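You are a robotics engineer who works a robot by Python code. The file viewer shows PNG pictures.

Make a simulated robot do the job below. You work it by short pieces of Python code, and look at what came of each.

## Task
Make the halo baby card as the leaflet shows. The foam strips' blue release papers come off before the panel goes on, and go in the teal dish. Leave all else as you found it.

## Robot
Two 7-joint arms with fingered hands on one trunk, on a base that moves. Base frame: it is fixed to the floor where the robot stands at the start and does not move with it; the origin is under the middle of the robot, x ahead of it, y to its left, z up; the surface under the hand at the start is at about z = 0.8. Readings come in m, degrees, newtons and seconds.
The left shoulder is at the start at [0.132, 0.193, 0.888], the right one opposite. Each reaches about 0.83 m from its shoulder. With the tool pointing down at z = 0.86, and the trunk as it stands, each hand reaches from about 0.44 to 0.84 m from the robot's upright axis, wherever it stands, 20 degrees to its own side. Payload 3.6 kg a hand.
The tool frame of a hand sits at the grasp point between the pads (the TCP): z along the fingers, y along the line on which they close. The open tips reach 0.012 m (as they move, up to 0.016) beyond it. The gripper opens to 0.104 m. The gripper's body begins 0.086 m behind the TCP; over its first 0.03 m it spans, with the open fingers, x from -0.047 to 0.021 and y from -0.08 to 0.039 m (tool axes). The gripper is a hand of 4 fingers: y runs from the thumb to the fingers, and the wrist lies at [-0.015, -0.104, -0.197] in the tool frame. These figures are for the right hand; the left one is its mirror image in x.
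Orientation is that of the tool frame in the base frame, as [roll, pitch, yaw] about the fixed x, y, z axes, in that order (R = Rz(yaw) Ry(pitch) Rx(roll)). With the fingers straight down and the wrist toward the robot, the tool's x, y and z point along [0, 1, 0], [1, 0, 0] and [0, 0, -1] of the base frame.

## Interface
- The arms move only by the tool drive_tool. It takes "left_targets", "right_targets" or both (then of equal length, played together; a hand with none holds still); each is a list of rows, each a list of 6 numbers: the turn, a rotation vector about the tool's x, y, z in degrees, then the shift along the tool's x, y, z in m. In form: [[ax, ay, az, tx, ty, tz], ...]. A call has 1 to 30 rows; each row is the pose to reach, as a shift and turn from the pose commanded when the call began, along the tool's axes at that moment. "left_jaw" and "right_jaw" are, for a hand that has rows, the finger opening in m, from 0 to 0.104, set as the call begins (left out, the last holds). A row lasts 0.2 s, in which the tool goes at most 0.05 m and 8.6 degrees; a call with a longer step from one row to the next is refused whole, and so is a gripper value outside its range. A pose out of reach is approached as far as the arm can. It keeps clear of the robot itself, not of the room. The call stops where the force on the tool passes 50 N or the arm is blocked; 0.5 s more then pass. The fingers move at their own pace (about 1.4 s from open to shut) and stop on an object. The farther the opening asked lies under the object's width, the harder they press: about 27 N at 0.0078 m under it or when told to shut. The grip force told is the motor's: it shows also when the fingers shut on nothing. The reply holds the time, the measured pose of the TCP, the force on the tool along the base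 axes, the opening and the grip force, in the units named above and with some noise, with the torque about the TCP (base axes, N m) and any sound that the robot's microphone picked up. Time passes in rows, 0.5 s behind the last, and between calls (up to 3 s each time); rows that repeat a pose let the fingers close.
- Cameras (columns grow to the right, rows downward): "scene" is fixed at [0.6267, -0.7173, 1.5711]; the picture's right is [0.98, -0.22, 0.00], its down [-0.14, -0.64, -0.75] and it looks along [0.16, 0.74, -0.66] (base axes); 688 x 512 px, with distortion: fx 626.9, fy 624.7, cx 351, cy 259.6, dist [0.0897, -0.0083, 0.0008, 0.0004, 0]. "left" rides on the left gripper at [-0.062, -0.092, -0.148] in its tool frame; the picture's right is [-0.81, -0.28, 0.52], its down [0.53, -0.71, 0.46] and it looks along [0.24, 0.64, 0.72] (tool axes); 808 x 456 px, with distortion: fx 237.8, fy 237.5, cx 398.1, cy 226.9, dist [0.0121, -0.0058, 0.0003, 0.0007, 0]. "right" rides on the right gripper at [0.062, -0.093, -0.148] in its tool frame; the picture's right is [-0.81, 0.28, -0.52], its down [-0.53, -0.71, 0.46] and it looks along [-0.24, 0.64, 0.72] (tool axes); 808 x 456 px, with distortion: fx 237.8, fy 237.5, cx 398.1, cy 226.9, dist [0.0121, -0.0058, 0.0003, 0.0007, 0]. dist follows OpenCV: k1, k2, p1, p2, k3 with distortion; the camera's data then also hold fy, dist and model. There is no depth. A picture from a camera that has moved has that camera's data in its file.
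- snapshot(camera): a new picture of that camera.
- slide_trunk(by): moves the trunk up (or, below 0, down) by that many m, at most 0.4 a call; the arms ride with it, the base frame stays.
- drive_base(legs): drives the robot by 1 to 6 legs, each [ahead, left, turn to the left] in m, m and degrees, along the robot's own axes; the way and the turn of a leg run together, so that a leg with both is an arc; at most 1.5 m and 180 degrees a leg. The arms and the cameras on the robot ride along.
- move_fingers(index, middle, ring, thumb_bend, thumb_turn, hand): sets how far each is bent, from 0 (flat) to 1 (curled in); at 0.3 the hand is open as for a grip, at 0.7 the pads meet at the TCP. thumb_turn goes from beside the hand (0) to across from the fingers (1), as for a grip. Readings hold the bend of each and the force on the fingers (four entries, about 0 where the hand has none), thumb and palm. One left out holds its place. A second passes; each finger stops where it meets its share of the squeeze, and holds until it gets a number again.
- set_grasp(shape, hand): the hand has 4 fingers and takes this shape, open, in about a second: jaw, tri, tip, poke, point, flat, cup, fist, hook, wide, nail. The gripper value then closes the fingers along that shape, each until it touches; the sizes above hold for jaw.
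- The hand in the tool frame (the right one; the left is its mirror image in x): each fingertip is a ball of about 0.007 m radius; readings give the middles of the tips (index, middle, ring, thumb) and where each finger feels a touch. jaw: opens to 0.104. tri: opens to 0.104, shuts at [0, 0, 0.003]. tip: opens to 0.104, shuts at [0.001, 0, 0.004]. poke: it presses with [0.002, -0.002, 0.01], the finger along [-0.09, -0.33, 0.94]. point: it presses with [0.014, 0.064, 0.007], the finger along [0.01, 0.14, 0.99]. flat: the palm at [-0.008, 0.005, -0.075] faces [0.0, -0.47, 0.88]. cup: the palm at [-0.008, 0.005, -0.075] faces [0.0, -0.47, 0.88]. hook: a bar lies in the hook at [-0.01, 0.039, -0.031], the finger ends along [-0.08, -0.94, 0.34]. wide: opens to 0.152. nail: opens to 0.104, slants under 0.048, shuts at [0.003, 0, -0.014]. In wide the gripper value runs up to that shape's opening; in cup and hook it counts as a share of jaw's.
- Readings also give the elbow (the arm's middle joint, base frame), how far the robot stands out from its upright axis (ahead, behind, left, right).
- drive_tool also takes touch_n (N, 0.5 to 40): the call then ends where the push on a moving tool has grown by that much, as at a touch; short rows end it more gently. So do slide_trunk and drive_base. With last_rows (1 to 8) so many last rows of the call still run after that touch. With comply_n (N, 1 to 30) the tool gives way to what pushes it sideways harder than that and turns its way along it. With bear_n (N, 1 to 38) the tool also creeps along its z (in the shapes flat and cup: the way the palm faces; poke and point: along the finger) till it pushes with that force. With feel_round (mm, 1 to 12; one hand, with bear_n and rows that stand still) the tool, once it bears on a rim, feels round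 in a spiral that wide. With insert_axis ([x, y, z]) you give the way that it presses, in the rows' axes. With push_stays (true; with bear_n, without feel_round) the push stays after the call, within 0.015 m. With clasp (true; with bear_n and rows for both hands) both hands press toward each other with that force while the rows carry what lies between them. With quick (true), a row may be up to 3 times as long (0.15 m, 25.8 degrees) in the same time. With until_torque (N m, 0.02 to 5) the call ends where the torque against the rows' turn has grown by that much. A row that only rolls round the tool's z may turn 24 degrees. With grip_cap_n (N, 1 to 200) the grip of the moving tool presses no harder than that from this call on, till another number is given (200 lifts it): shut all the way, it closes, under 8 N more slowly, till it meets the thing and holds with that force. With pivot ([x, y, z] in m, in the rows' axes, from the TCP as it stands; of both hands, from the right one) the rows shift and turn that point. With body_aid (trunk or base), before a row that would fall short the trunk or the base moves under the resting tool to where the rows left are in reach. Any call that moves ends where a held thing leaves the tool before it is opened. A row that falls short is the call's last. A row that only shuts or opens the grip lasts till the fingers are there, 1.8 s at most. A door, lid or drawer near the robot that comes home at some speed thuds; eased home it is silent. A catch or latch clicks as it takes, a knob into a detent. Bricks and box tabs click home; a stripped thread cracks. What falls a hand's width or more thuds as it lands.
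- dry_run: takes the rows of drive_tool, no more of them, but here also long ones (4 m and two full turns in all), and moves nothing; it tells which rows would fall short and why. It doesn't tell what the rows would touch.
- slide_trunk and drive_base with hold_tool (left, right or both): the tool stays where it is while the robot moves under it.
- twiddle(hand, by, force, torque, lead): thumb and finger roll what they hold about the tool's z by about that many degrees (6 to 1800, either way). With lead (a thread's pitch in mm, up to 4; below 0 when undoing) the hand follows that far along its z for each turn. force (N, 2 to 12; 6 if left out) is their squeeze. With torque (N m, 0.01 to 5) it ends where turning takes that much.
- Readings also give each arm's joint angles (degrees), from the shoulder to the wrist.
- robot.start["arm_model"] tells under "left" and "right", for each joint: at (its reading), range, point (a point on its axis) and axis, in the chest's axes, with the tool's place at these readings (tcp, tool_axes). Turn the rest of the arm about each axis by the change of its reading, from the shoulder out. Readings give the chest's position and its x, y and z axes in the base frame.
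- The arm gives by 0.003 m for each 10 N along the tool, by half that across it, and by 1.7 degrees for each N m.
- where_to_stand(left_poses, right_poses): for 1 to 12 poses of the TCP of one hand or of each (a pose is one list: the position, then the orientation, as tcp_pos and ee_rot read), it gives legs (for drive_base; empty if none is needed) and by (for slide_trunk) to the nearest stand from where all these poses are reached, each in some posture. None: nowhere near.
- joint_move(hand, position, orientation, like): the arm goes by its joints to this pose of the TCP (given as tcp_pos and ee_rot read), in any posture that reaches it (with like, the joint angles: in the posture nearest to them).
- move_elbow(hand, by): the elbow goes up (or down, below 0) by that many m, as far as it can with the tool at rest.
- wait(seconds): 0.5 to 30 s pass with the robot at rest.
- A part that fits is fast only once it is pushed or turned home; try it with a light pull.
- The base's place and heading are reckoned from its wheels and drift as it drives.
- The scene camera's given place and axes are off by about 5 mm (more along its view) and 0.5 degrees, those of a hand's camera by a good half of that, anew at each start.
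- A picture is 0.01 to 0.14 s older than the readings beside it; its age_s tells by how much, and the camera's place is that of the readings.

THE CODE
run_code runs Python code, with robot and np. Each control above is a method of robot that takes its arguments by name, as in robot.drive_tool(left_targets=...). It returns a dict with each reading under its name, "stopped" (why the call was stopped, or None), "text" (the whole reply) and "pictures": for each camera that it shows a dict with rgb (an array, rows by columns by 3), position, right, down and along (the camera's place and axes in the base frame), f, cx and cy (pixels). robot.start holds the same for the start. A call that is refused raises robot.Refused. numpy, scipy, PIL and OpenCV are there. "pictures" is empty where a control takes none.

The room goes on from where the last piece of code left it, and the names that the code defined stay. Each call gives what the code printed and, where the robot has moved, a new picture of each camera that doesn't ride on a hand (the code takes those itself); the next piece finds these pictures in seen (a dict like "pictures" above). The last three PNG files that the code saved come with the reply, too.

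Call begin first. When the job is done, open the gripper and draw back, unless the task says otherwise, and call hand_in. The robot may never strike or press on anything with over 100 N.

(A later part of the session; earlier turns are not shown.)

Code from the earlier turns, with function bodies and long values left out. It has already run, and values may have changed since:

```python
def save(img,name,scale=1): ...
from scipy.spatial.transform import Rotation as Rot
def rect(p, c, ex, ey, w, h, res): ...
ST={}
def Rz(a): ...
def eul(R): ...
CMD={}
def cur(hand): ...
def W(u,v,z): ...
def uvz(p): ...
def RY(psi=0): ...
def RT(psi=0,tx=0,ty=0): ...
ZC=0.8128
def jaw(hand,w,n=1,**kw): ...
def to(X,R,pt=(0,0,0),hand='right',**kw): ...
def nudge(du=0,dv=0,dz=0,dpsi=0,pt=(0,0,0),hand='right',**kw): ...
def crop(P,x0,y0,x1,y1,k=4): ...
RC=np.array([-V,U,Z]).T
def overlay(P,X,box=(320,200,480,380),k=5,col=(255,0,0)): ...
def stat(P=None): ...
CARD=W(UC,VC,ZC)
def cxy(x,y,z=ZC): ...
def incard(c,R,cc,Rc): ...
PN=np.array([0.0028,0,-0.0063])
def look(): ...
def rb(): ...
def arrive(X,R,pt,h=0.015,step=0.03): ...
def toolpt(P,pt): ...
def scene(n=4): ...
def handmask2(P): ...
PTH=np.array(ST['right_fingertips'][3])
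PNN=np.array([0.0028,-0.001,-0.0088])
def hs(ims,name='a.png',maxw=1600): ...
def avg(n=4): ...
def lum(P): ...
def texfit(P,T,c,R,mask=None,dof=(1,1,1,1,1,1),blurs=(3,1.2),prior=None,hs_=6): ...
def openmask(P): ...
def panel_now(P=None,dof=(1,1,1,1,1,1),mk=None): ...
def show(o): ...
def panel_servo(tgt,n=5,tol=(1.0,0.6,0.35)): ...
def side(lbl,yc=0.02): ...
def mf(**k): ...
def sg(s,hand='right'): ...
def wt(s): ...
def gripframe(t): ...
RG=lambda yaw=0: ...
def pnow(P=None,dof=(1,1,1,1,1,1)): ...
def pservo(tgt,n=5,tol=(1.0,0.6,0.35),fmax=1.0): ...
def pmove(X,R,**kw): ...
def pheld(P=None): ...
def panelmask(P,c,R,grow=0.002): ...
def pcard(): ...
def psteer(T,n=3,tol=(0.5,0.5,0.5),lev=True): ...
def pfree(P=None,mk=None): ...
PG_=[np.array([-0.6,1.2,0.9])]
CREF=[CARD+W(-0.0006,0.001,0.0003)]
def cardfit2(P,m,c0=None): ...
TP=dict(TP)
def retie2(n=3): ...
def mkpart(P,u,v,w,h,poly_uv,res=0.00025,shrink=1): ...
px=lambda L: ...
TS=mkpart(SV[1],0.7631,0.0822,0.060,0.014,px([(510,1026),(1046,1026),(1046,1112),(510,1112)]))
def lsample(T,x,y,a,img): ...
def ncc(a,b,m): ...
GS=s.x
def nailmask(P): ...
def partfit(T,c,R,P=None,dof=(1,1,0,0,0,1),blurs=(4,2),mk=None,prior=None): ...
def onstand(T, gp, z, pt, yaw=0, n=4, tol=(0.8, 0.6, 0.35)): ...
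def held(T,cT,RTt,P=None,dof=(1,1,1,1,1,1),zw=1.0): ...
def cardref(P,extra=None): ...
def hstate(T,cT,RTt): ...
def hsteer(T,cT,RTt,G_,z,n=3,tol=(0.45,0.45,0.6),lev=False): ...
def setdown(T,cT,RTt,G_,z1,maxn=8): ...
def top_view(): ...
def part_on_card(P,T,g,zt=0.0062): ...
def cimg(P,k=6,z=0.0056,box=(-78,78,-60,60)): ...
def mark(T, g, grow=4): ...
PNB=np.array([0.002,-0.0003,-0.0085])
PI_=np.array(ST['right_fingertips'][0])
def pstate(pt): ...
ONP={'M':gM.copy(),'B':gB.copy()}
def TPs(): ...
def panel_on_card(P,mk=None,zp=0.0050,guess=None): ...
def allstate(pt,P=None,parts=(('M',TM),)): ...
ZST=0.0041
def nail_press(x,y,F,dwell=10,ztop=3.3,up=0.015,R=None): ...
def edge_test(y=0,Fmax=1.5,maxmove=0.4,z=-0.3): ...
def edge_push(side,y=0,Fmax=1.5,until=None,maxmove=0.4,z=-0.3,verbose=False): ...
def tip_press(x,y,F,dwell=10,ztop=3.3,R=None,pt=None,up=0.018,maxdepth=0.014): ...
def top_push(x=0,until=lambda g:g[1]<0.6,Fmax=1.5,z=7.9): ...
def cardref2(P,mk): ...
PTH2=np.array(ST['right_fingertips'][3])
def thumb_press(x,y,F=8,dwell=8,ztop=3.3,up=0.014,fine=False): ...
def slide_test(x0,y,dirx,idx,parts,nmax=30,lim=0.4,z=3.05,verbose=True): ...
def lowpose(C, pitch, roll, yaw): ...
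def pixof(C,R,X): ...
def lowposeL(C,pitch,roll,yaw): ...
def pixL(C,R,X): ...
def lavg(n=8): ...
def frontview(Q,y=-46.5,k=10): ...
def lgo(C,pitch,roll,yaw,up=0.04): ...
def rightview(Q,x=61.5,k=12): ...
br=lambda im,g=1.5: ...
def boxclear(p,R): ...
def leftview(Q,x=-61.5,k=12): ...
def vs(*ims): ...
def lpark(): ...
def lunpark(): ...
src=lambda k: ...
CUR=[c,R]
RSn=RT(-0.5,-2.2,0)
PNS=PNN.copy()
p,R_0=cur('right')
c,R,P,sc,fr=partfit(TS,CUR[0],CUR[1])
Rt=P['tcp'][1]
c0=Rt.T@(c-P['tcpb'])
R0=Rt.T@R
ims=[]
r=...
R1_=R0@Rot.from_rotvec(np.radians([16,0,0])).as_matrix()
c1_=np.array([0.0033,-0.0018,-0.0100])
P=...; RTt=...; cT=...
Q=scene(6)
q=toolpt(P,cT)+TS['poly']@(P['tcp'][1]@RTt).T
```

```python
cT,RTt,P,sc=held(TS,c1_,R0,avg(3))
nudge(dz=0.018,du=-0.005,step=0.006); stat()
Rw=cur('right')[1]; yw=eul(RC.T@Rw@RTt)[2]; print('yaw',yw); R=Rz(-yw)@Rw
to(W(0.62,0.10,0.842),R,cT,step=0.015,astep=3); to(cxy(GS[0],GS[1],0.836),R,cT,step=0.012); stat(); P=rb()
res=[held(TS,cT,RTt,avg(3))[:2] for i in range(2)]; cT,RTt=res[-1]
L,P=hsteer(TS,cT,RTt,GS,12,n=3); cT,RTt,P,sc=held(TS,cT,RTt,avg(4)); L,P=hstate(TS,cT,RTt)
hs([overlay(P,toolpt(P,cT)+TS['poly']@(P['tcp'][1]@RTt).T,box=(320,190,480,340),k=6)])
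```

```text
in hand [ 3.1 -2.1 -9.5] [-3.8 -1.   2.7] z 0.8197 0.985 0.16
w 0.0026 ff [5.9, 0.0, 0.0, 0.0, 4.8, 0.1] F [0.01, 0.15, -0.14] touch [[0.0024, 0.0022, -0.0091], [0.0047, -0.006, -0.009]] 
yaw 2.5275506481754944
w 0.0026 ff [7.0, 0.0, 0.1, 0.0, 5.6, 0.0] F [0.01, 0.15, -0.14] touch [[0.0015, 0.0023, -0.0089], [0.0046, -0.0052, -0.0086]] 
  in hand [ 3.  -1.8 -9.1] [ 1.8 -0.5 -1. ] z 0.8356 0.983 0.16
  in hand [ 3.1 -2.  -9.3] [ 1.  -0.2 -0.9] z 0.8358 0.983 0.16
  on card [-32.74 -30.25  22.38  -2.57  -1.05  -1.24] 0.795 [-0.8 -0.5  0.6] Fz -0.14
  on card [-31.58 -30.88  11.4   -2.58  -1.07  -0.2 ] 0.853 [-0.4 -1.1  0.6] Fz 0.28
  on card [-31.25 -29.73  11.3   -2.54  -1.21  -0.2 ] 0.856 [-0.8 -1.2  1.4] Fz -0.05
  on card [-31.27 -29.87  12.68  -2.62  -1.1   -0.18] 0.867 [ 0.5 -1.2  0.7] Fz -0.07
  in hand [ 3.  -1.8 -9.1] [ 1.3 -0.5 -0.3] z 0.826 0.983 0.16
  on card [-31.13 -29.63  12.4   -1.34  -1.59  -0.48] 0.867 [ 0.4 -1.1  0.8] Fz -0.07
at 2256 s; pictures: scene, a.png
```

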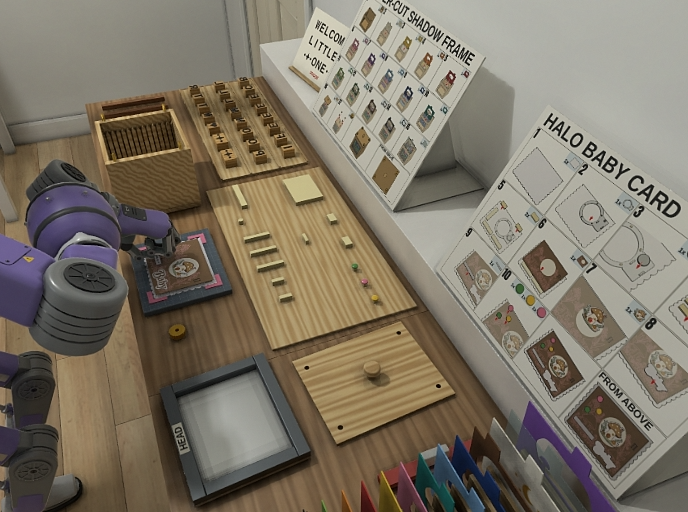

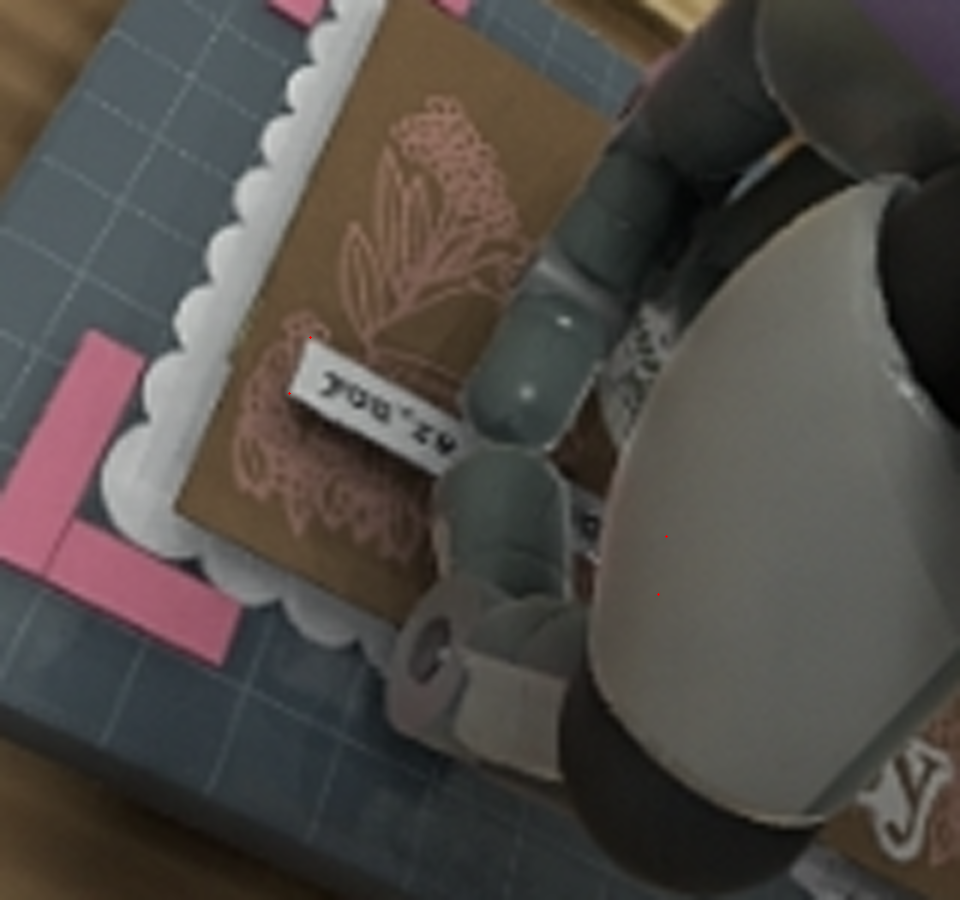

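```python
L,P=setdown(TS,cT,RTt,GS,7.5,maxn=8); stat()
jaw('right',0.010,6); stat(); P=look(); im1=crop(P,340,220,450,320,6); nudge(dz=0.004,step=0.002); nudge(dz=0.018,step=0.008); to(cxy(10,0,0.85),RY(0),PNB)
P=top_view(); gS=part_on_card(P,TS,GS,zt=0.0041); print(gS,panel_on_card(P)[:2]); gS=gS[0]; hs([cimg(P,8,z=0.0037)]); save(im1,'b.png')
```

```text
on card [-31.17 -29.71  12.48  -1.34  -1.59  -0.51] 0.87 [ 0.5 -1.1  0.7] Fz -0.07
  on card [-31.34 -29.95   7.2   -1.3   -1.63  -0.57] 0.92 [ 0.4 -0.6  1.5] Fz 0.07
  on card [-31.36 -29.98   7.15  -1.2   -1.64  -0.02] 0.917 [ 0.1 -0.7  1.4] Fz 0.49
  on card [-31.23 -29.96   7.1   -1.21  -1.64  -0.04] 0.921 [ 0.1 -0.7  1.4] Fz 0.22
  on card [-30.86 -29.08   6.17  -1.34  -1.62  -0.09] 0.931 [ 0.2 -0.8  0.6] Fz 0.11
  on card [-30.85 -29.14   6.2   -1.34  -1.61  -0.06] 0.932 [ 0.2 -0.8  0.6] Fz 0.32
  on card [-31.3  -30.     5.38  -1.23  -1.59  -0.02] 0.939 [ 0.7 -0.6  0.6] Fz 0.66
  on card [-31.98 -29.53   5.15  -1.28  -1.56  -0.11] 0.933 [-0.1 -0.7  1.1] Fz 2.36
w 0.0027 ff [9.5, 0.0, 0.0, 0.0, 6.2, 0.0] F [-0.05, -0.5, 2.36] touch [[0.0029, 0.0028, -0.0096], [0.0047, -0.0062, -0.0087]] 
w 0.0079 ff [2.0, 0.0, 0.0, 0.0, 0.1, 0.0] F [0.23, -0.3, 1.64] touch [[0.0077, 0.0077, -0.0073]] 
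(array([-31.57, -30.23,   6.29]), 0.995, 0.49, 0.982) (array([ 1.21, -0.52,  0.52]), 0.761)
at 2268 s; pictures: scene, a.png, b.png
```

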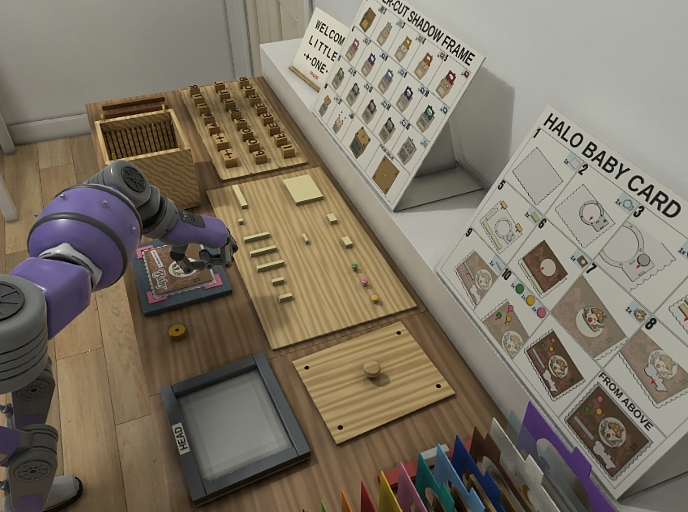

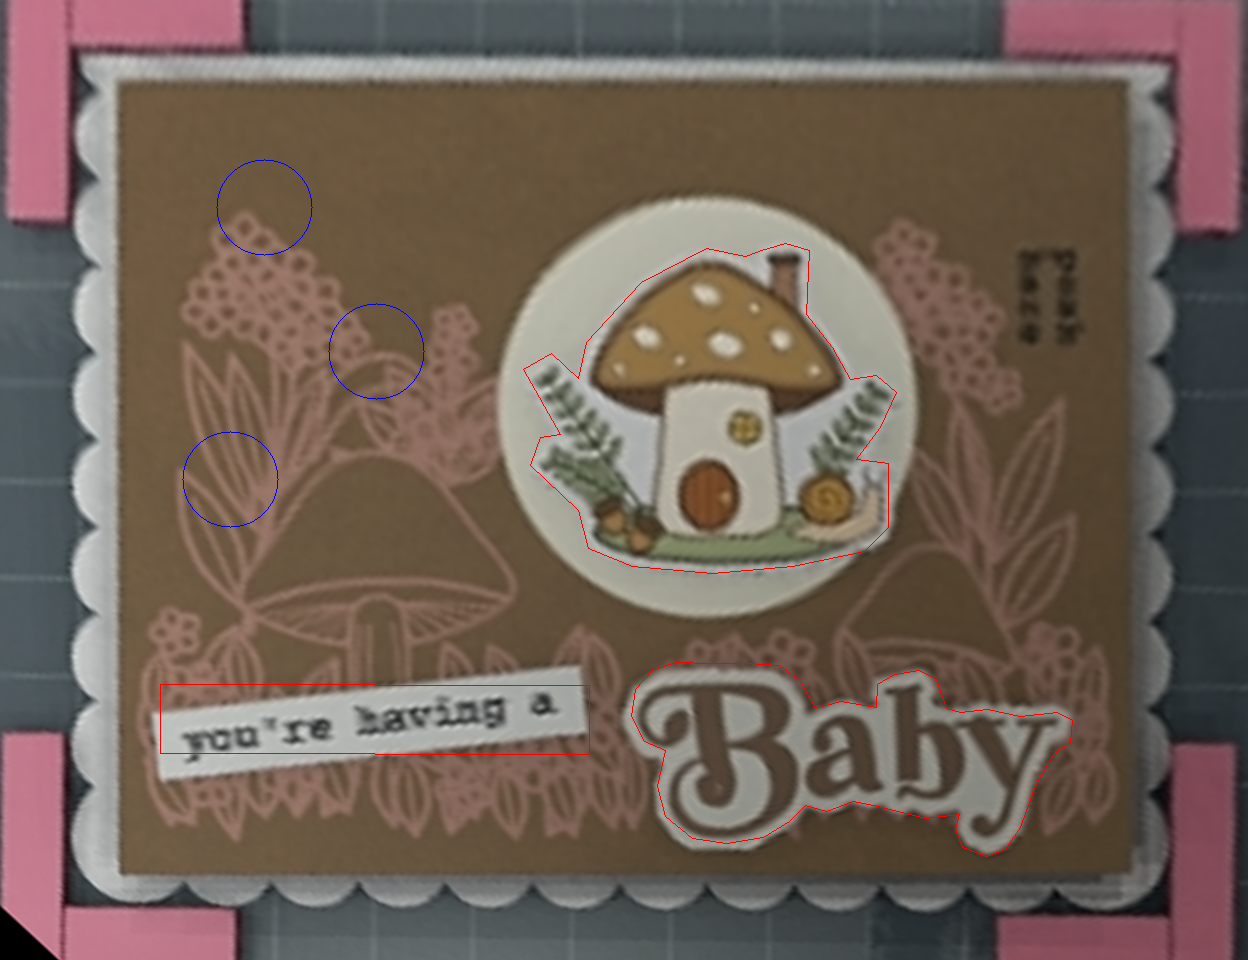

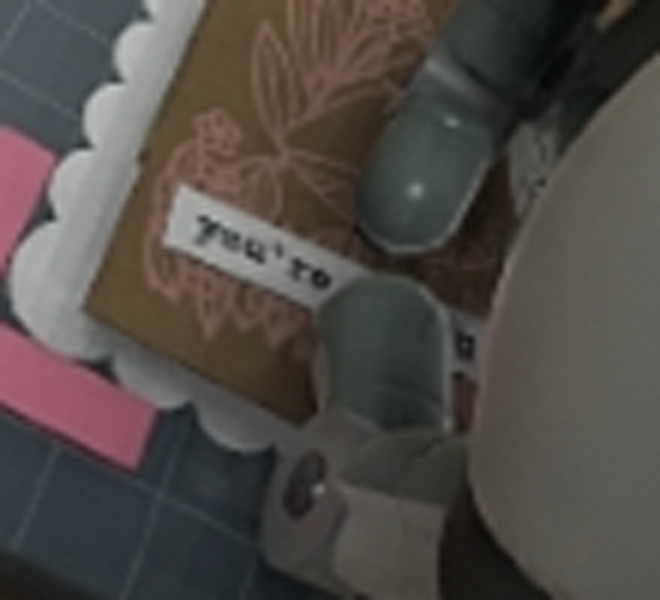

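```python
TPV0=TP['valid'].copy()
for a in (0,3,6.3): mark(TS,np.array([GS[0],GS[1],a]),grow=6)
ONP['S']=gS.copy()
def sstate(pt,T=TS,key='S',P=None):
    P=P or look(); cp,Rp,s=cardref(P); q=ONP[key]
    c,R,_,sc,fr=partfit(T,cp+Rp@np.array([q[0]/1000,q[1]/1000,ZST]),Rp@Rz(q[2]),P,blurs=(4,2)); g=incard(c,R,cp,Rp)[[0,1,5]]
    if 0.85<sc<0.9999 and fr>0.04: ONP[key]=g
    L=Rp.T@(toolpt(P,pt)-cp)*1000; print('  tip',L.round(1),'part',g.round(2),sc,fr,'ref',s,uvz(cp-CARD).round(4)*1000,'F',ST['right_mean force'],ST['right_finger forces'][0],ST['right_finger forces'][4]); return L,ONP[key].copy()
def nailpt(which):
    t=np.array(ST['right_fingertips']); return t[3]+[0,0.0045,0.0068] if which=='thumb' else t[0]+[0,-0.0045,0.0068]
def push_strip(xp,dirn,ytarget,nmax=26):
    R=RT(0,-7 if dirn>0 else 2.5,0); pt=nailpt('thumb' if dirn>0 else 'index'); g=ONP['S']
    yc=lambda g:g[1]+(xp-g[0])*np.tan(np.radians(g[2])); y0=yc(g)-dirn*(4.3+3.0)
    to(cxy(xp,y0,0.835),R,pt); arrive(cxy(xp,y0,ZC+0.006),R,pt,h=0.010); nudge(hold=3); L,g=sstate(pt)
    for i in range(4):
        d=(np.array([xp,y0,5.0])-L)/1000
        if np.abs(d).max()<0.0007: break
        nudge(du=d[1]*.7,dv=-d[0]*.7,dz=d[2]*.7,step=0.004,hold=3); L,g=sstate(pt)
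    touch=lambda:max(ST['right_mean force'][2],ST['right_finger forces'][0],ST['right_finger forces'][4])
    for i in range(12):
        if touch()>0.55 or L[2]<1.5: break
        nudge(dz=-0.0004,hold=4); L,g=sstate(pt)
    zt=L[2]; print('--- slide')
    for i in range(nmax):
        if dirn*(ytarget-yc(g))<0.45 or dirn*(L[1]-ytarget)>-3.3 or np.linalg.norm(ST['right_mean force'])>4: break
        f=touch(); nudge(du=dirn*0.0004,dz=0.0002 if f>2.0 else (-0.0002 if (f<0.4 and L[2]>zt) else 0),hold=3); L,g=sstate(pt)
    nudge(du=-dirn*0.0015,dz=0.001,hold=2); nudge(dz=0.015,step=0.006)
jaw('right',0.018,5); print(ST['right_fingertips']); rb()
push_strip(-46,1,GS[1])
P=top_view(); sstate(PN,P=P); print(panel_on_card(P)[:2]); hs([cimg(P,8,z=0.0037)])
```

```text
[[0.0029, 0.0154, -0.0126], [-0.0084, -0.0048, -0.047], [-0.0246, -0.0068, -0.0561], [0.0022, -0.0173, -0.0158]]
  tip [-46.2 -37.8  10.9] part [-31.41 -32.42   1.06] 0.978 0.05 ref 0.916 [-0.2 -1.   0.5] F [-0.19, -0.48, -0.04] 0.0 0.1
  tip [-46.7 -38.4   7.3] part [-31.37 -34.22  -3.42] 0.97 0.04 ref 0.884 [-0.  -1.3  1.4] F [0.12, 0.21, 0.0] 0.0 0.0
  tip [-46.6 -38.7   5.9] part [-31.42 -32.32   1.23] 0.971 0.04 ref 0.872 [ 0.2 -0.8  0.7] F [-0.15, 0.4, 0.28] 0.0 0.1
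  tip [-46.4 -38.2   4.8] part [-31.61 -31.61   3.22] 0.979 0.04 ref 0.877 [-0.4 -0.5  1.4] F [0.15, 0.12, 1.87] 0.0 2.0
  tip [-46.1 -38.8   4.5] part [-31.54 -33.38  -1.08] 0.974 0.04 ref 0.869 [-0.4 -1.1  1.4] F [0.63, 0.2, 2.47] 0.1 2.4
--- slide
  tip [-46.  -38.5   4.4] part [-31.69 -31.23   3.98] 0.967 0.05 ref 0.856 [-0.7 -1.   1.6] F [1.17, 0.33, 2.48] 0.1 2.6
  tip [-46.4 -37.5   5.3] part [-31.72 -31.86   3.  ] 0.976 0.04 ref 0.883 [-1.6 -0.7  1.7] F [0.47, 0.05, 2.27] 0.1 2.5
  tip [-46.5 -38.2   5.3] part [-31.54 -32.37   1.12] 0.978 0.04 ref 0.88 [-1.1 -1.   1.4] F [-0.42, -0.09, 1.18] 0.0 0.8
  tip [-46.2 -37.4   5.3] part [-31.51 -32.54   0.76] 0.97 0.04 ref 0.87 [-0.7 -1.5  1.9] F [0.32, -0.21, 0.19] 0.0 0.3
  tip [-46.1 -37.4   5.3] part [-31.27 -34.64  -4.08] 0.927 0.03 ref 0.871 [-0.6 -1.5  1.9] F [0.08, -0.12, 0.22] 0.0 0.0
  tip [-46.9 -36.6   5.9] part [-30.57 -34.28  -3.55] 0.723 0.03 ref 0.871 [ 0.2 -0.9  0.6] F [0.16, -0.43, 0.37] 0.1 0.3
  tip [-46.8 -36.6   5.9] part [-30.98 -33.55  -1.95] 0.814 0.03 ref 0.872 [ 0.1 -0.9  0.6] F [0.15, 0.01, 0.44] 0.1 0.3
  tip [-46.7 -36.1   5.3] part [-31.26 -36.96  -9.81] 0.786 0.03 ref 0.877 [-0.1 -0.6  0.9] F [0.28, 0.15, 1.38] 0.0 1.6
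  tip [-46.4 -35.4   5.7] part [-30.77 -37.53 -11.11] 0.625 0.03 ref 0.88 [-0.6 -0.2  1.6] F [-0.55, -0.03, 1.5] 0.0 2.0
  tip [-46.4 -35.5   5.6] part [-31.92 -42.52 -20.73] 0.767 0.0 ref 0.887 [-0.5 -0.2  1.5] F [-0.28, 0.39, 1.88] 0.1 2.0
  tip [-46.2 -35.1   5. ] part [-31.23 -33.6   -2.  ] 0.825 0.03 ref 0.873 [-0.1 -0.6  0.8] F [-0.81, 0.26, 1.86] 0.0 1.7
  tip [-46.6 -34.1   5.7] part [-31.33 -34.42  -4.63] 0.794 0.03 ref 0.849 [ 0.2 -0.8  1.4] F [-0.2, -0.34, 1.26] 0.0 1.2
  tip [-46.6 -34.    5.6] part [-31.42 -35.42  -7.07] 0.803 0.03 ref 0.843 [ 0.1 -0.8  1.5] F [0.08, -0.53, 1.27] 0.0 1.1
  tip [-46.6 -34.    5.5] part [-30.85 -33.43  -1.99] 0.74 0.03 ref 0.862 [ 0.2 -0.7  1.4] F [0.18, -0.11, 0.95] 0.0 0.7
  tip [-46.3 -33.2   6. ] part [-32.47 -42.52 -22.63] 0.602 0.01 ref 0.889 [-0.3 -1.3  0.9] F [-0.65, 0.26, 1.55] 0.0 1.4
  tip [-46.2 -34.1   5.8] part [-30.83 -37.42 -10.21] 0.839 0.03 ref 0.871 [ 0.  -0.7  0.9] F [0.01, -0.27, 0.09] 0.0 0.8
  tip [-46.  -33.5   6.2] part [-29.16 -34.34  -3.13] 0.539 0.03 ref 0.882 [ 1.1 -1.5  0.8] F [0.27, 0.3, 0.11] 0.1 0.2
  tip [-46.6 -33.1   5.7] part [-32.   -41.32 -18.75] 0.685 0.01 ref 0.863 [ 0.7 -1.6  1. ] F [-0.43, -0.32, 0.82] 0.0 0.6
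  tip [96.6 45.8 63.8] part [-31.66 -30.04   6.38] 0.993 0.49 ref 0.987 [-0.2 -1.4  0. ] F [0.8, -0.24, -0.38] 0.0 0.0
(array([1.49, 0.31, 0.19]), 0.985)
at 2298 s; pictures: scene, a.png
```

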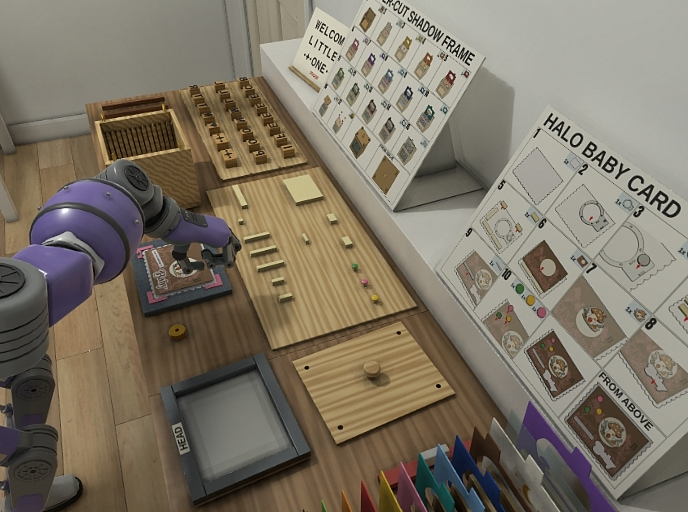

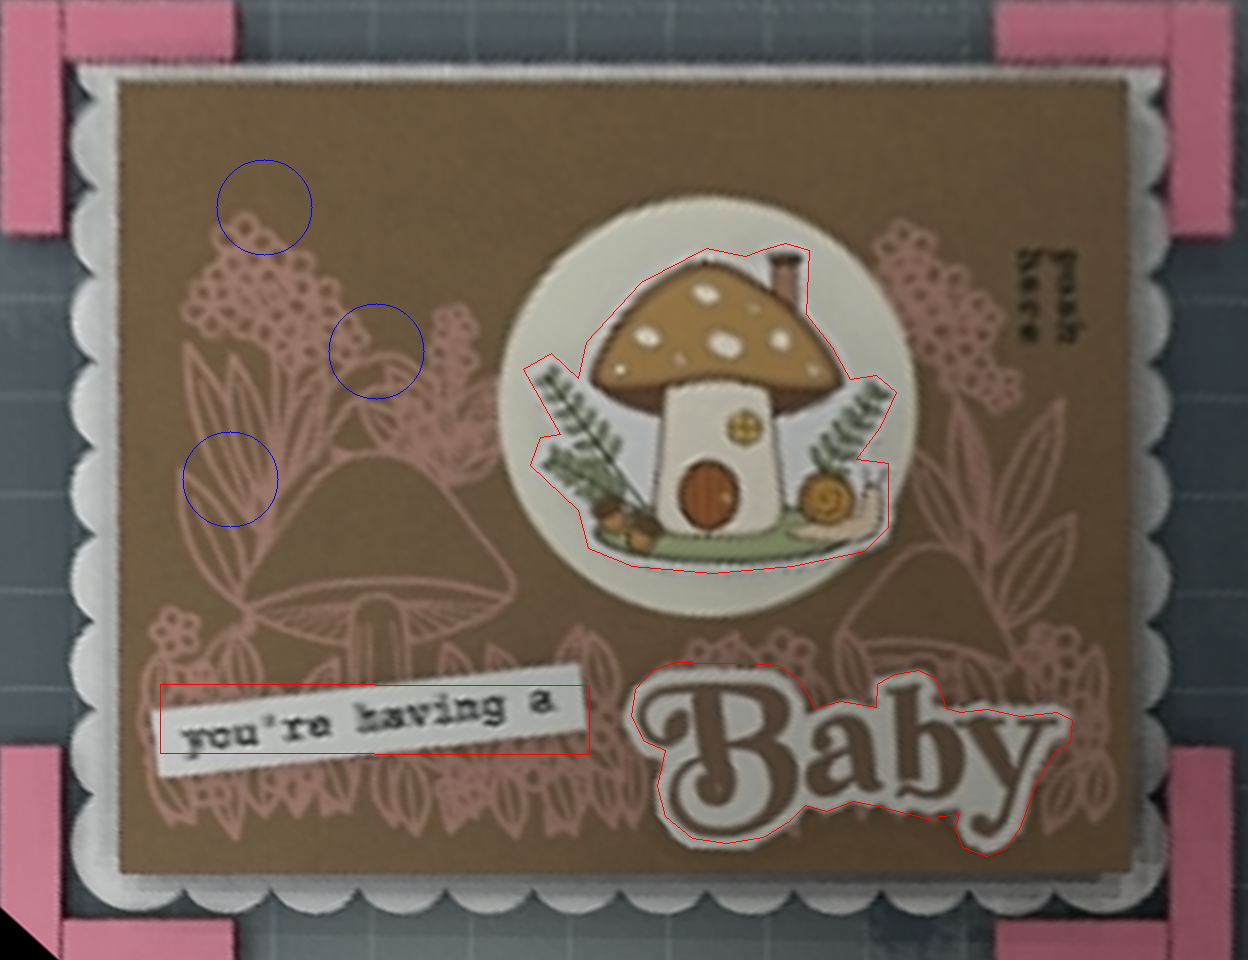

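```python
def push_strip(xp,dirn,ytarget,tx,nmax=26,verb=True):
    R=RT(0,tx,0); pt=nailpt('thumb' if dirn>0 else 'index'); g=ONP['S']
    yc=lambda g:g[1]+(xp-g[0])*np.tan(np.radians(g[2])); y0=yc(g)-dirn*(4.3+3.0)
    to(cxy(xp,y0,0.835),R,pt); arrive(cxy(xp,y0,ZC+0.007),R,pt,h=0.010); nudge(hold=3); L,g=sstate(pt)
    for i in range(4):
        d=(np.array([xp,y0,5.5])-L)/1000
        if np.abs(d).max()<0.0007: break
        nudge(du=d[1]*.7,dv=-d[0]*.7,dz=d[2]*.7,step=0.004,hold=3); L,g=sstate(pt)
    touch=lambda:max(ST['right_mean force'][2],ST['right_finger forces'][0],ST['right_finger forces'][4])
    for i in range(12):
        if touch()>0.55 or L[2]<1.5: break
        nudge(dz=-0.0004,hold=4); L,g=sstate(pt)
    zt=L[2]; print('--- slide',ST['right_touch'])
    for i in range(nmax):
        if dirn*(ytarget-yc(g))<0.45 or dirn*(L[1]-ytarget)>-3.3 or np.linalg.norm(ST['right_mean force'])>4: break
        f=touch(); nudge(du=dirn*0.0004,dz=0.0002 if f>2.0 else (-0.0002 if (f<0.4 and L[2]>zt) else 0),hold=3); L,g=sstate(pt)
    print(ST['right_touch']); save(crop(look(),320,200,470,340,6),'b.png')
    nudge(du=-dirn*0.0015,dz=0.001,hold=2); nudge(dz=0.015,step=0.006)
push_strip(-12,-1,GS[1]+0.3,-1.5)
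P=top_view(); sstate(PN,P=P); print(panel_on_card(P)[:2]); hs([cimg(P,8,z=0.0037)])
```

```text
tip [-13.6 -21.2  12. ] part [-31.63 -30.07   6.27] 0.979 0.44 ref 0.946 [ 1.2 -1.6  0.4] F [-0.1, -0.03, -0.18] 0.0 0.1
  tip [-11.9 -19.9   7.1] part [-31.62 -29.97   6.46] 0.976 0.46 ref 0.949 [ 0.9 -0.7  0.5] F [-0.17, 0.2, -0.31] 0.1 0.1
  tip [-12.  -19.8   7.2] part [-31.6  -29.94   6.45] 0.977 0.46 ref 0.949 [ 1.  -0.6  0.4] F [-0.37, -0.13, 0.12] 0.0 0.0
  tip [-11.1 -20.2   5.8] part [-31.62 -29.97   6.44] 0.976 0.47 ref 0.949 [ 0.9 -1.5  1.9] F [0.01, 0.0, -0.01] 0.0 0.1
  tip [-12.4 -20.9   5.9] part [-31.66 -30.02   6.36] 0.979 0.47 ref 0.951 [ 1.6 -1.8  0.2] F [0.06, -0.28, -0.2] 0.1 0.1
  tip [-12.3 -20.8   5.9] part [-31.66 -30.     6.37] 0.979 0.47 ref 0.953 [ 1.7 -1.7  0.2] F [-0.34, 0.0, 0.11] 0.0 0.0
  tip [-12.3 -21.    5. ] part [-31.67 -30.03   6.47] 0.98 0.47 ref 0.954 [ 0.6 -1.3  0.9] F [0.03, 0.1, -0.08] 0.1 0.0
  tip [-12.3 -21.    5.1] part [-31.66 -30.04   6.43] 0.979 0.47 ref 0.955 [ 0.7 -1.3  0.9] F [0.35, 0.07, 0.21] 0.1 0.0
  tip [-12.3 -21.1   4.1] part [-31.65 -30.05   6.41] 0.979 0.47 ref 0.955 [ 1.3 -1.3  0.7] F [-0.04, 0.33, 0.02] 0.0 0.0
  tip [-12.3 -21.    4.1] part [-31.65 -30.04   6.35] 0.98 0.47 ref 0.956 [ 1.4 -1.4  0.7] F [-0.14, 0.11, -0.05] 0.1 0.0
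  tip [-12.2 -20.9   3.2] part [-31.68 -30.06   6.3 ] 0.981 0.46 ref 0.956 [ 1.5 -1.4  0.1] F [0.09, -0.22, 0.79] 0.4 0.3
--- slide [[0.0066, 0.0125, -0.0066], None, None, None]
  tip [-12.2 -20.9   3. ] part [-31.68 -30.06   6.36] 0.983 0.46 ref 0.958 [ 1.4 -1.4  0.1] F [0.13, -0.02, 0.99] 0.6 0.3
  tip [-12.2 -20.9   3.2] part [-31.67 -30.06   6.34] 0.98 0.48 ref 0.952 [ 1.4 -1.4 -0. ] F [0.38, -0.16, 0.78] 0.0 0.3
  tip [-12.5 -21.9   3.3] part [-31.6  -30.02   6.41] 0.981 0.46 ref 0.954 [ 1.  -2.   0.7] F [0.22, -0.05, 0.34] 0.3 0.0
  tip [-12.5 -21.8   3.3] part [-31.6  -30.03   6.45] 0.981 0.46 ref 0.953 [ 1.  -1.9  0.7] F [0.15, -0.32, 0.31] 0.3 0.1
  tip [-12.9 -22.8   3.3] part [-31.59 -30.02   6.4 ] 0.983 0.44 ref 0.955 [ 1.1 -1.7 -0.1] F [0.44, -0.04, 0.17] 0.2 0.0
  tip [-11.9 -23.2   3.4] part [-31.62 -30.     6.46] 0.979 0.44 ref 0.954 [ 0.3 -1.6  0.7] F [0.01, -0.4, 0.4] 0.2 0.0
  tip [-12.  -23.1   3.3] part [-31.62 -29.99   6.49] 0.98 0.44 ref 0.953 [ 0.3 -1.7  0.7] F [-0.03, -0.13, 0.17] 0.1 0.1
  tip [-12.3 -24.1   3.4] part [-31.6  -29.99   6.56] 0.978 0.42 ref 0.958 [ 1.2 -1.2  0.3] F [-0.11, 0.12, 0.41] 0.0 0.0
  tip [-12.3 -24.    3.4] part [-31.61 -30.     6.46] 0.976 0.42 ref 0.958 [ 1.2 -1.2  0.3] F [-0.27, 0.71, 0.22] 0.0 0.1
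  tip [-12.3 -24.    3.4] part [-31.6  -30.     6.48] 0.976 0.42 ref 0.958 [ 1.2 -1.1  0.4] F [-0.08, 0.11, -0.01] 0.1 0.0
  tip [-12.3 -24.2   2.9] part [-31.61 -30.     5.69] 0.974 0.43 ref 0.957 [ 0.6 -1.7  0.3] F [0.38, 0.33, 2.06] 1.8 0.7
  tip [-12.2 -24.4   3. ] part [-31.61 -29.99   5.74] 0.976 0.43 ref 0.959 [ 0.6 -2.   0.3] F [0.24, 0.32, 1.32] 0.6 0.2
  tip [-12.2 -24.3   3. ] part [-31.62 -29.98   5.85] 0.976 0.43 ref 0.959 [ 0.5 -1.9  0.4] F [-0.59, -0.28, 0.52] 0.5 0.2
  tip [-12.4 -24.8   2.8] part [-31.59 -29.99   5.33] 0.978 0.41 ref 0.961 [-0.  -2.2  0.9] F [1.02, -0.54, 2.63] 2.1 0.6
  tip [-12.4 -24.8   2.8] part [-31.58 -29.98   5.31] 0.977 0.41 ref 0.961 [-0.1 -2.2  0.9] F [1.03, -0.39, 2.53] 2.0 0.5
  tip [-12.3 -24.8   2.8] part [-31.56 -30.     5.16] 0.977 0.41 ref 0.959 [-0.5 -1.1  0.4] F [-0.12, 0.15, 0.76] 0.8 0.2
  tip [-12.2 -24.    2.8] part [-31.62 -30.03   4.87] 0.976 0.44 ref 0.957 [-1.3 -1.3  0.4] F [0.18, -0.08, 1.4] 1.2 0.0
  tip [-12.2 -24.3   2.8] part [-31.62 -30.03   6.05] 0.979 0.43 ref 0.957 [-1.2 -1.3  0.4] F [0.14, -0.12, 0.73] 0.4 0.4
  tip [-12.4 -24.1   3. ] part [-31.61 -30.     6.36] 0.976 0.43 ref 0.954 [-2.8 -1.8  1.3] F [0.11, -0.17, 0.3] 0.2 0.2
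  tip [-12.4 -24.    2.9] part [-31.61 -30.     6.07] 0.976 0.43 ref 0.955 [-2.8 -1.8  1.3] F [0.37, -0.1, 0.68] 0.2 0.2
  weak card fit 0.307 0.29
  tip [-10.4 -16.2  -6.6] part [-32.64 -28.93   5.52] 0.758 0.43 ref 0.307 [-12.8   0.5  10.3] F [-0.19, 0.07, 0.27] 0.0 0.0
  weak card fit 0.313 0.29
  tip [-10.5 -16.2  -6.6] part [-32.6  -28.93   5.53] 0.765 0.43 ref 0.313 [-12.8   0.5  10.3] F [-0.01, -0.19, 0.47] 0.2 0.0
  weak card fit 0.314 0.29
  tip [-10.4 -16.1  -6.7] part [-32.51 -28.86   5.63] 0.771 0.43 ref 0.314 [-12.9   0.5  10.4] F [0.52, -0.28, 0.45] 0.2 0.0
  weak card fit 0.107 0.31
  tip [-14.7 -34.4   6.5] part [-30.74 -31.15   6.07] 0.498 0.33 ref 0.107 [ 4.5 -4.  -3.4] F [0.19, 0.02, 0.47] 0.3 0.0
[[0.0041, 0.0118, -0.0063], None, None, [-0.0014, -0.0125, -0.0076]]
  tip [99.2 48.9 65.7] part [-31.65 -30.06   6.32] 0.994 0.49 ref 0.988 [-5.7 -1.2 -0.4] F [0.41, -0.55, -0.22] 0.0 0.0
(array([1.85, 0.31, 0.59]), 0.988)
at 2337 s; pictures: scene, b.png, a.png
```

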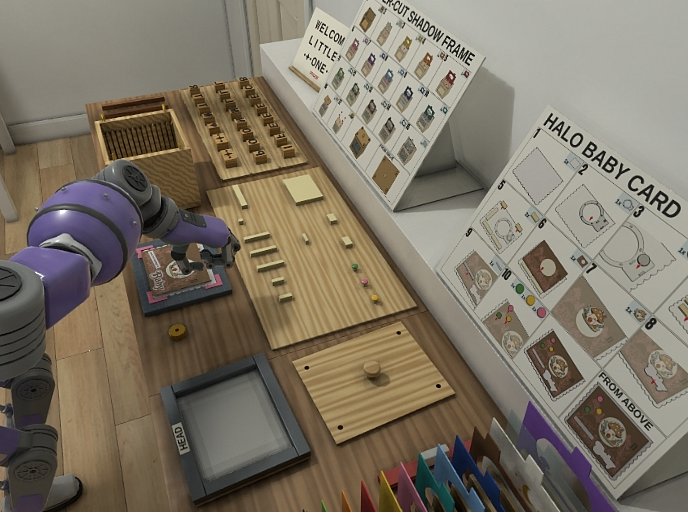

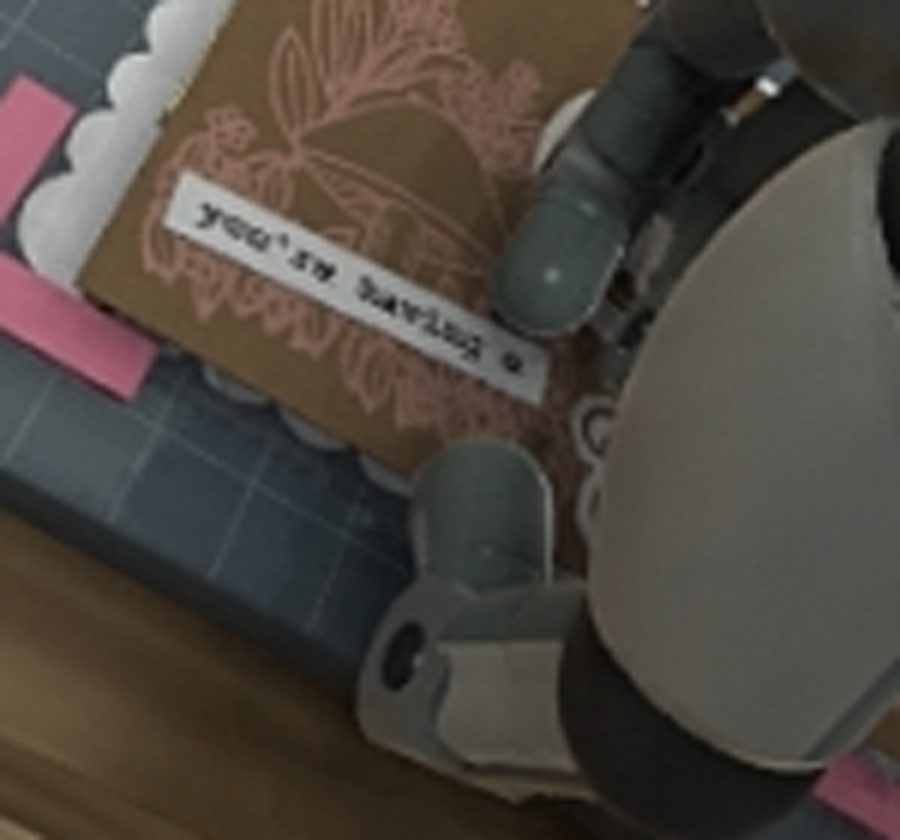

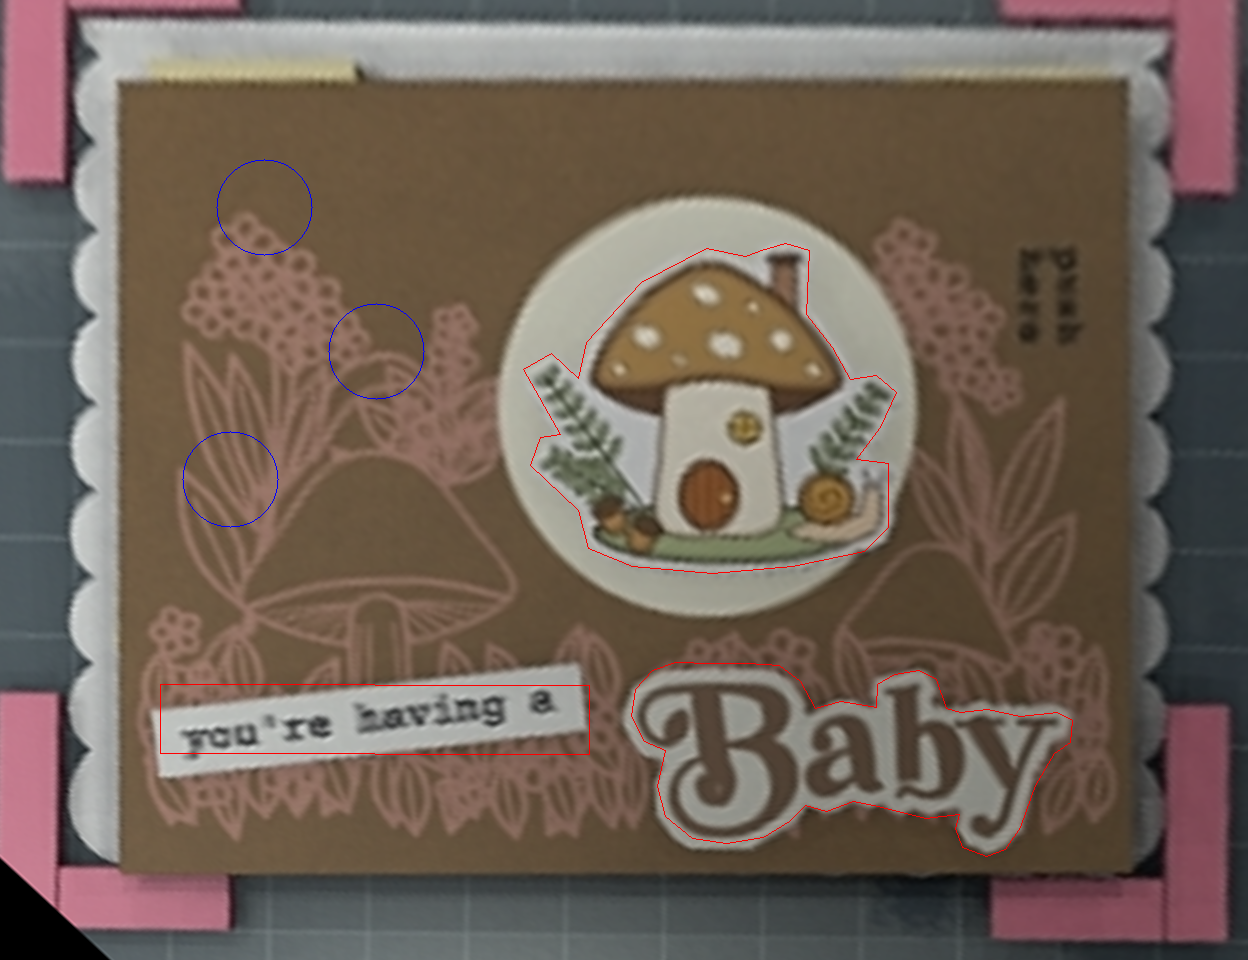

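```python
TP['valid']=TPV0.copy(); mark(TS,ONP['S'],grow=5)
PG_[0]=np.array([1.3,-5.7,0.3]); 
for i in range(2):
    P=top_view() if i==0 else avg(3); o=panel_on_card(P); print(o[:3],uvz(o[3]-CARD)*1000)
im=rect(P,o[3],o[4][:,0],-o[4][:,1],0.17,0.14,0.001/9); save(im,'a.png')
print(PTH,PTH2,PI_)
```

```text
(array([ 1.52, -4.69,  0.66]), 0.986, 220) [-0.8881 -0.0594 -0.167 ]
(array([ 1.52, -4.69,  0.66]), 0.986, 221) [-0.8911 -0.0606 -0.1628]
[ 0.0002 -0.033   0.0024] [ 0.0002 -0.0324  0.0033] [-0.001   0.0318  0.0039]
at 2338 s; pictures: scene, a.png
```

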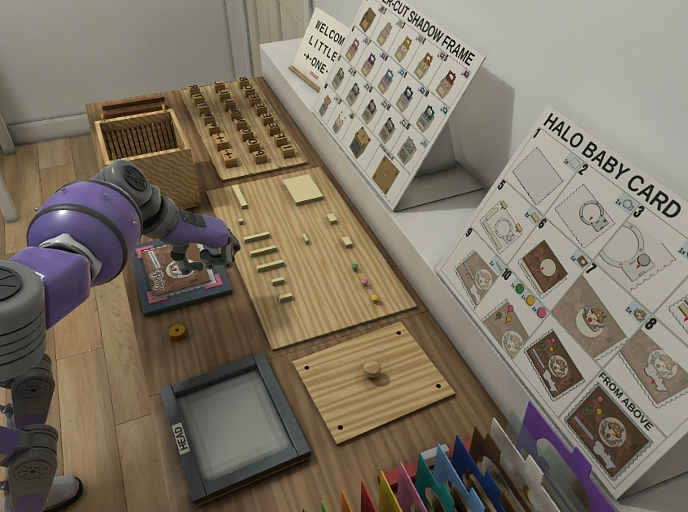

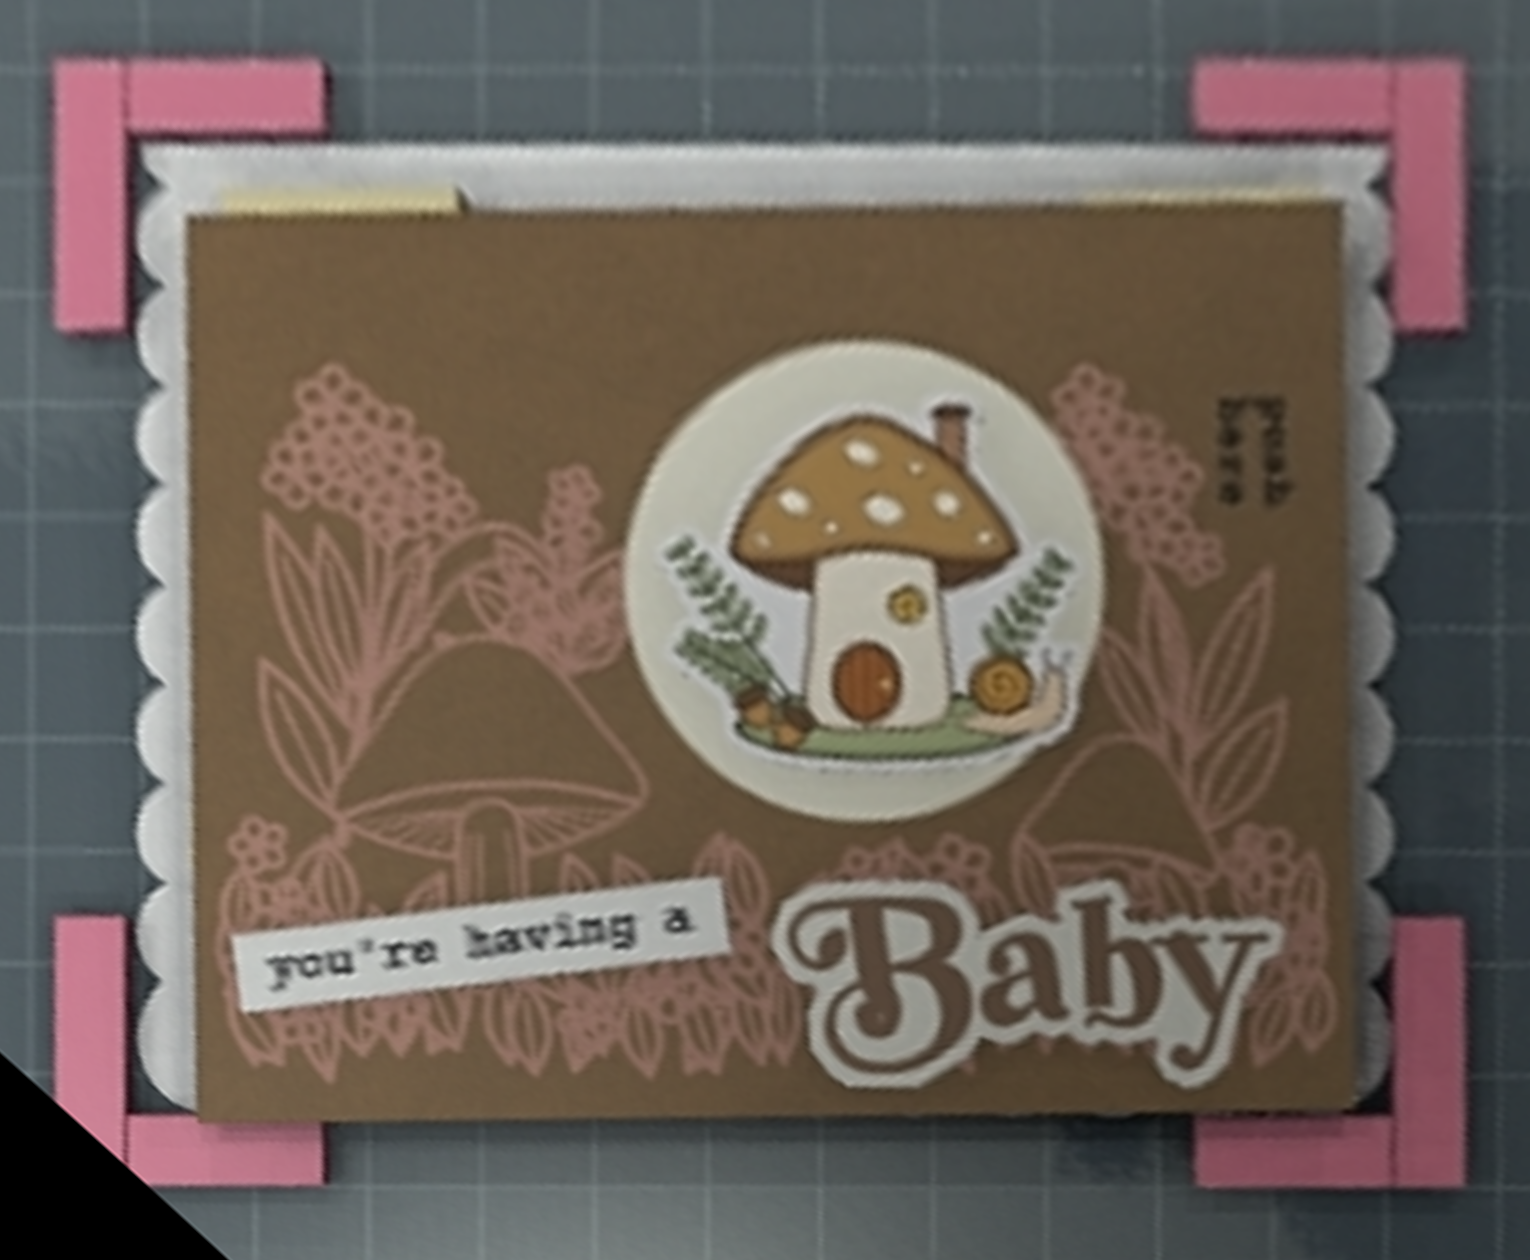

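```python
PA=P; oA=o
sg('tip'); CMD.clear(); wt(1.0); jaw('right',0.05,4,grip_cap_n=12); rb(); pt=np.array(ST['right_fingertips'][0]); R=RT(0,9,0); print(pt)
start=(-38,56.5); z=7.9
to(cxy(*start,0.85),R,pt); arrive(cxy(*start,ZC+z/1000+0.001),R,pt,h=0.014)
def pstate2(pt):
    # tip in the card frame, found through the panel's picture and its known offset
    P=look(); T=TPs(); g=oA[0]; c=CREF[0]+RC@np.array([g[0]/1000,g[1]/1000,0.005]); c,Rr_,sc,fr=texfit(P,T,c,RC@Rz(g[2]),handmask2(P),dof=(1,1,1,0,0,1),blurs=(5,2.5,1.2))
    Rc=Rr_@Rz(-g[2]); cc=c-Rc@np.array([g[0]/1000,g[1]/1000,0.005]); L=Rc.T@(toolpt(P,pt)-cc)*1000; f=max(ST['right_finger forces']); t=ST['right_touch'][0]
    print('  tip',L.round(1),sc,fr,(uvz(cc-CARD)*1000).round(1),f,ST['right_mean force'],(Rc.T@(toolpt(P,t)-cc)*1000).round(1) if t else None); return L,f,P
for i in range(4):
    L,f,P=pstate2(pt); d=(np.array([*start,z])-L)/1000
    if np.abs(d).max()<0.0006 or f>0.8: break
    k=0.9 if np.abs(d).max()>0.003 else 0.6; nudge(du=d[1]*k,dv=-d[0]*k,dz=d[2]*k,step=0.004,hold=2)
save(crop(P,320,200,470,340,6),'b.png')
```

```text
[0.     0.0318 0.0046]
  tip [-38.   55.8  16. ] 0.958 0.38 [-0.1  0.7  1.9] 0.1 [0.08, -0.11, -0.01] [-42.   37.7  29.9]
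  tip [-37.5  57.1   8.2] 0.958 0.38 [0.1 1.6 0.7] 0.1 [-0.13, -0.61, 0.12] [-41.6  39.1  22.1]
  tip [-38.5  56.7   8.3] 0.952 0.37 [-0.4  1.1  0.9] 0.0 [-0.34, 0.01, -0.23] [-42.6  38.6  22.1]
at 2346 s; pictures: scene, b.png
```

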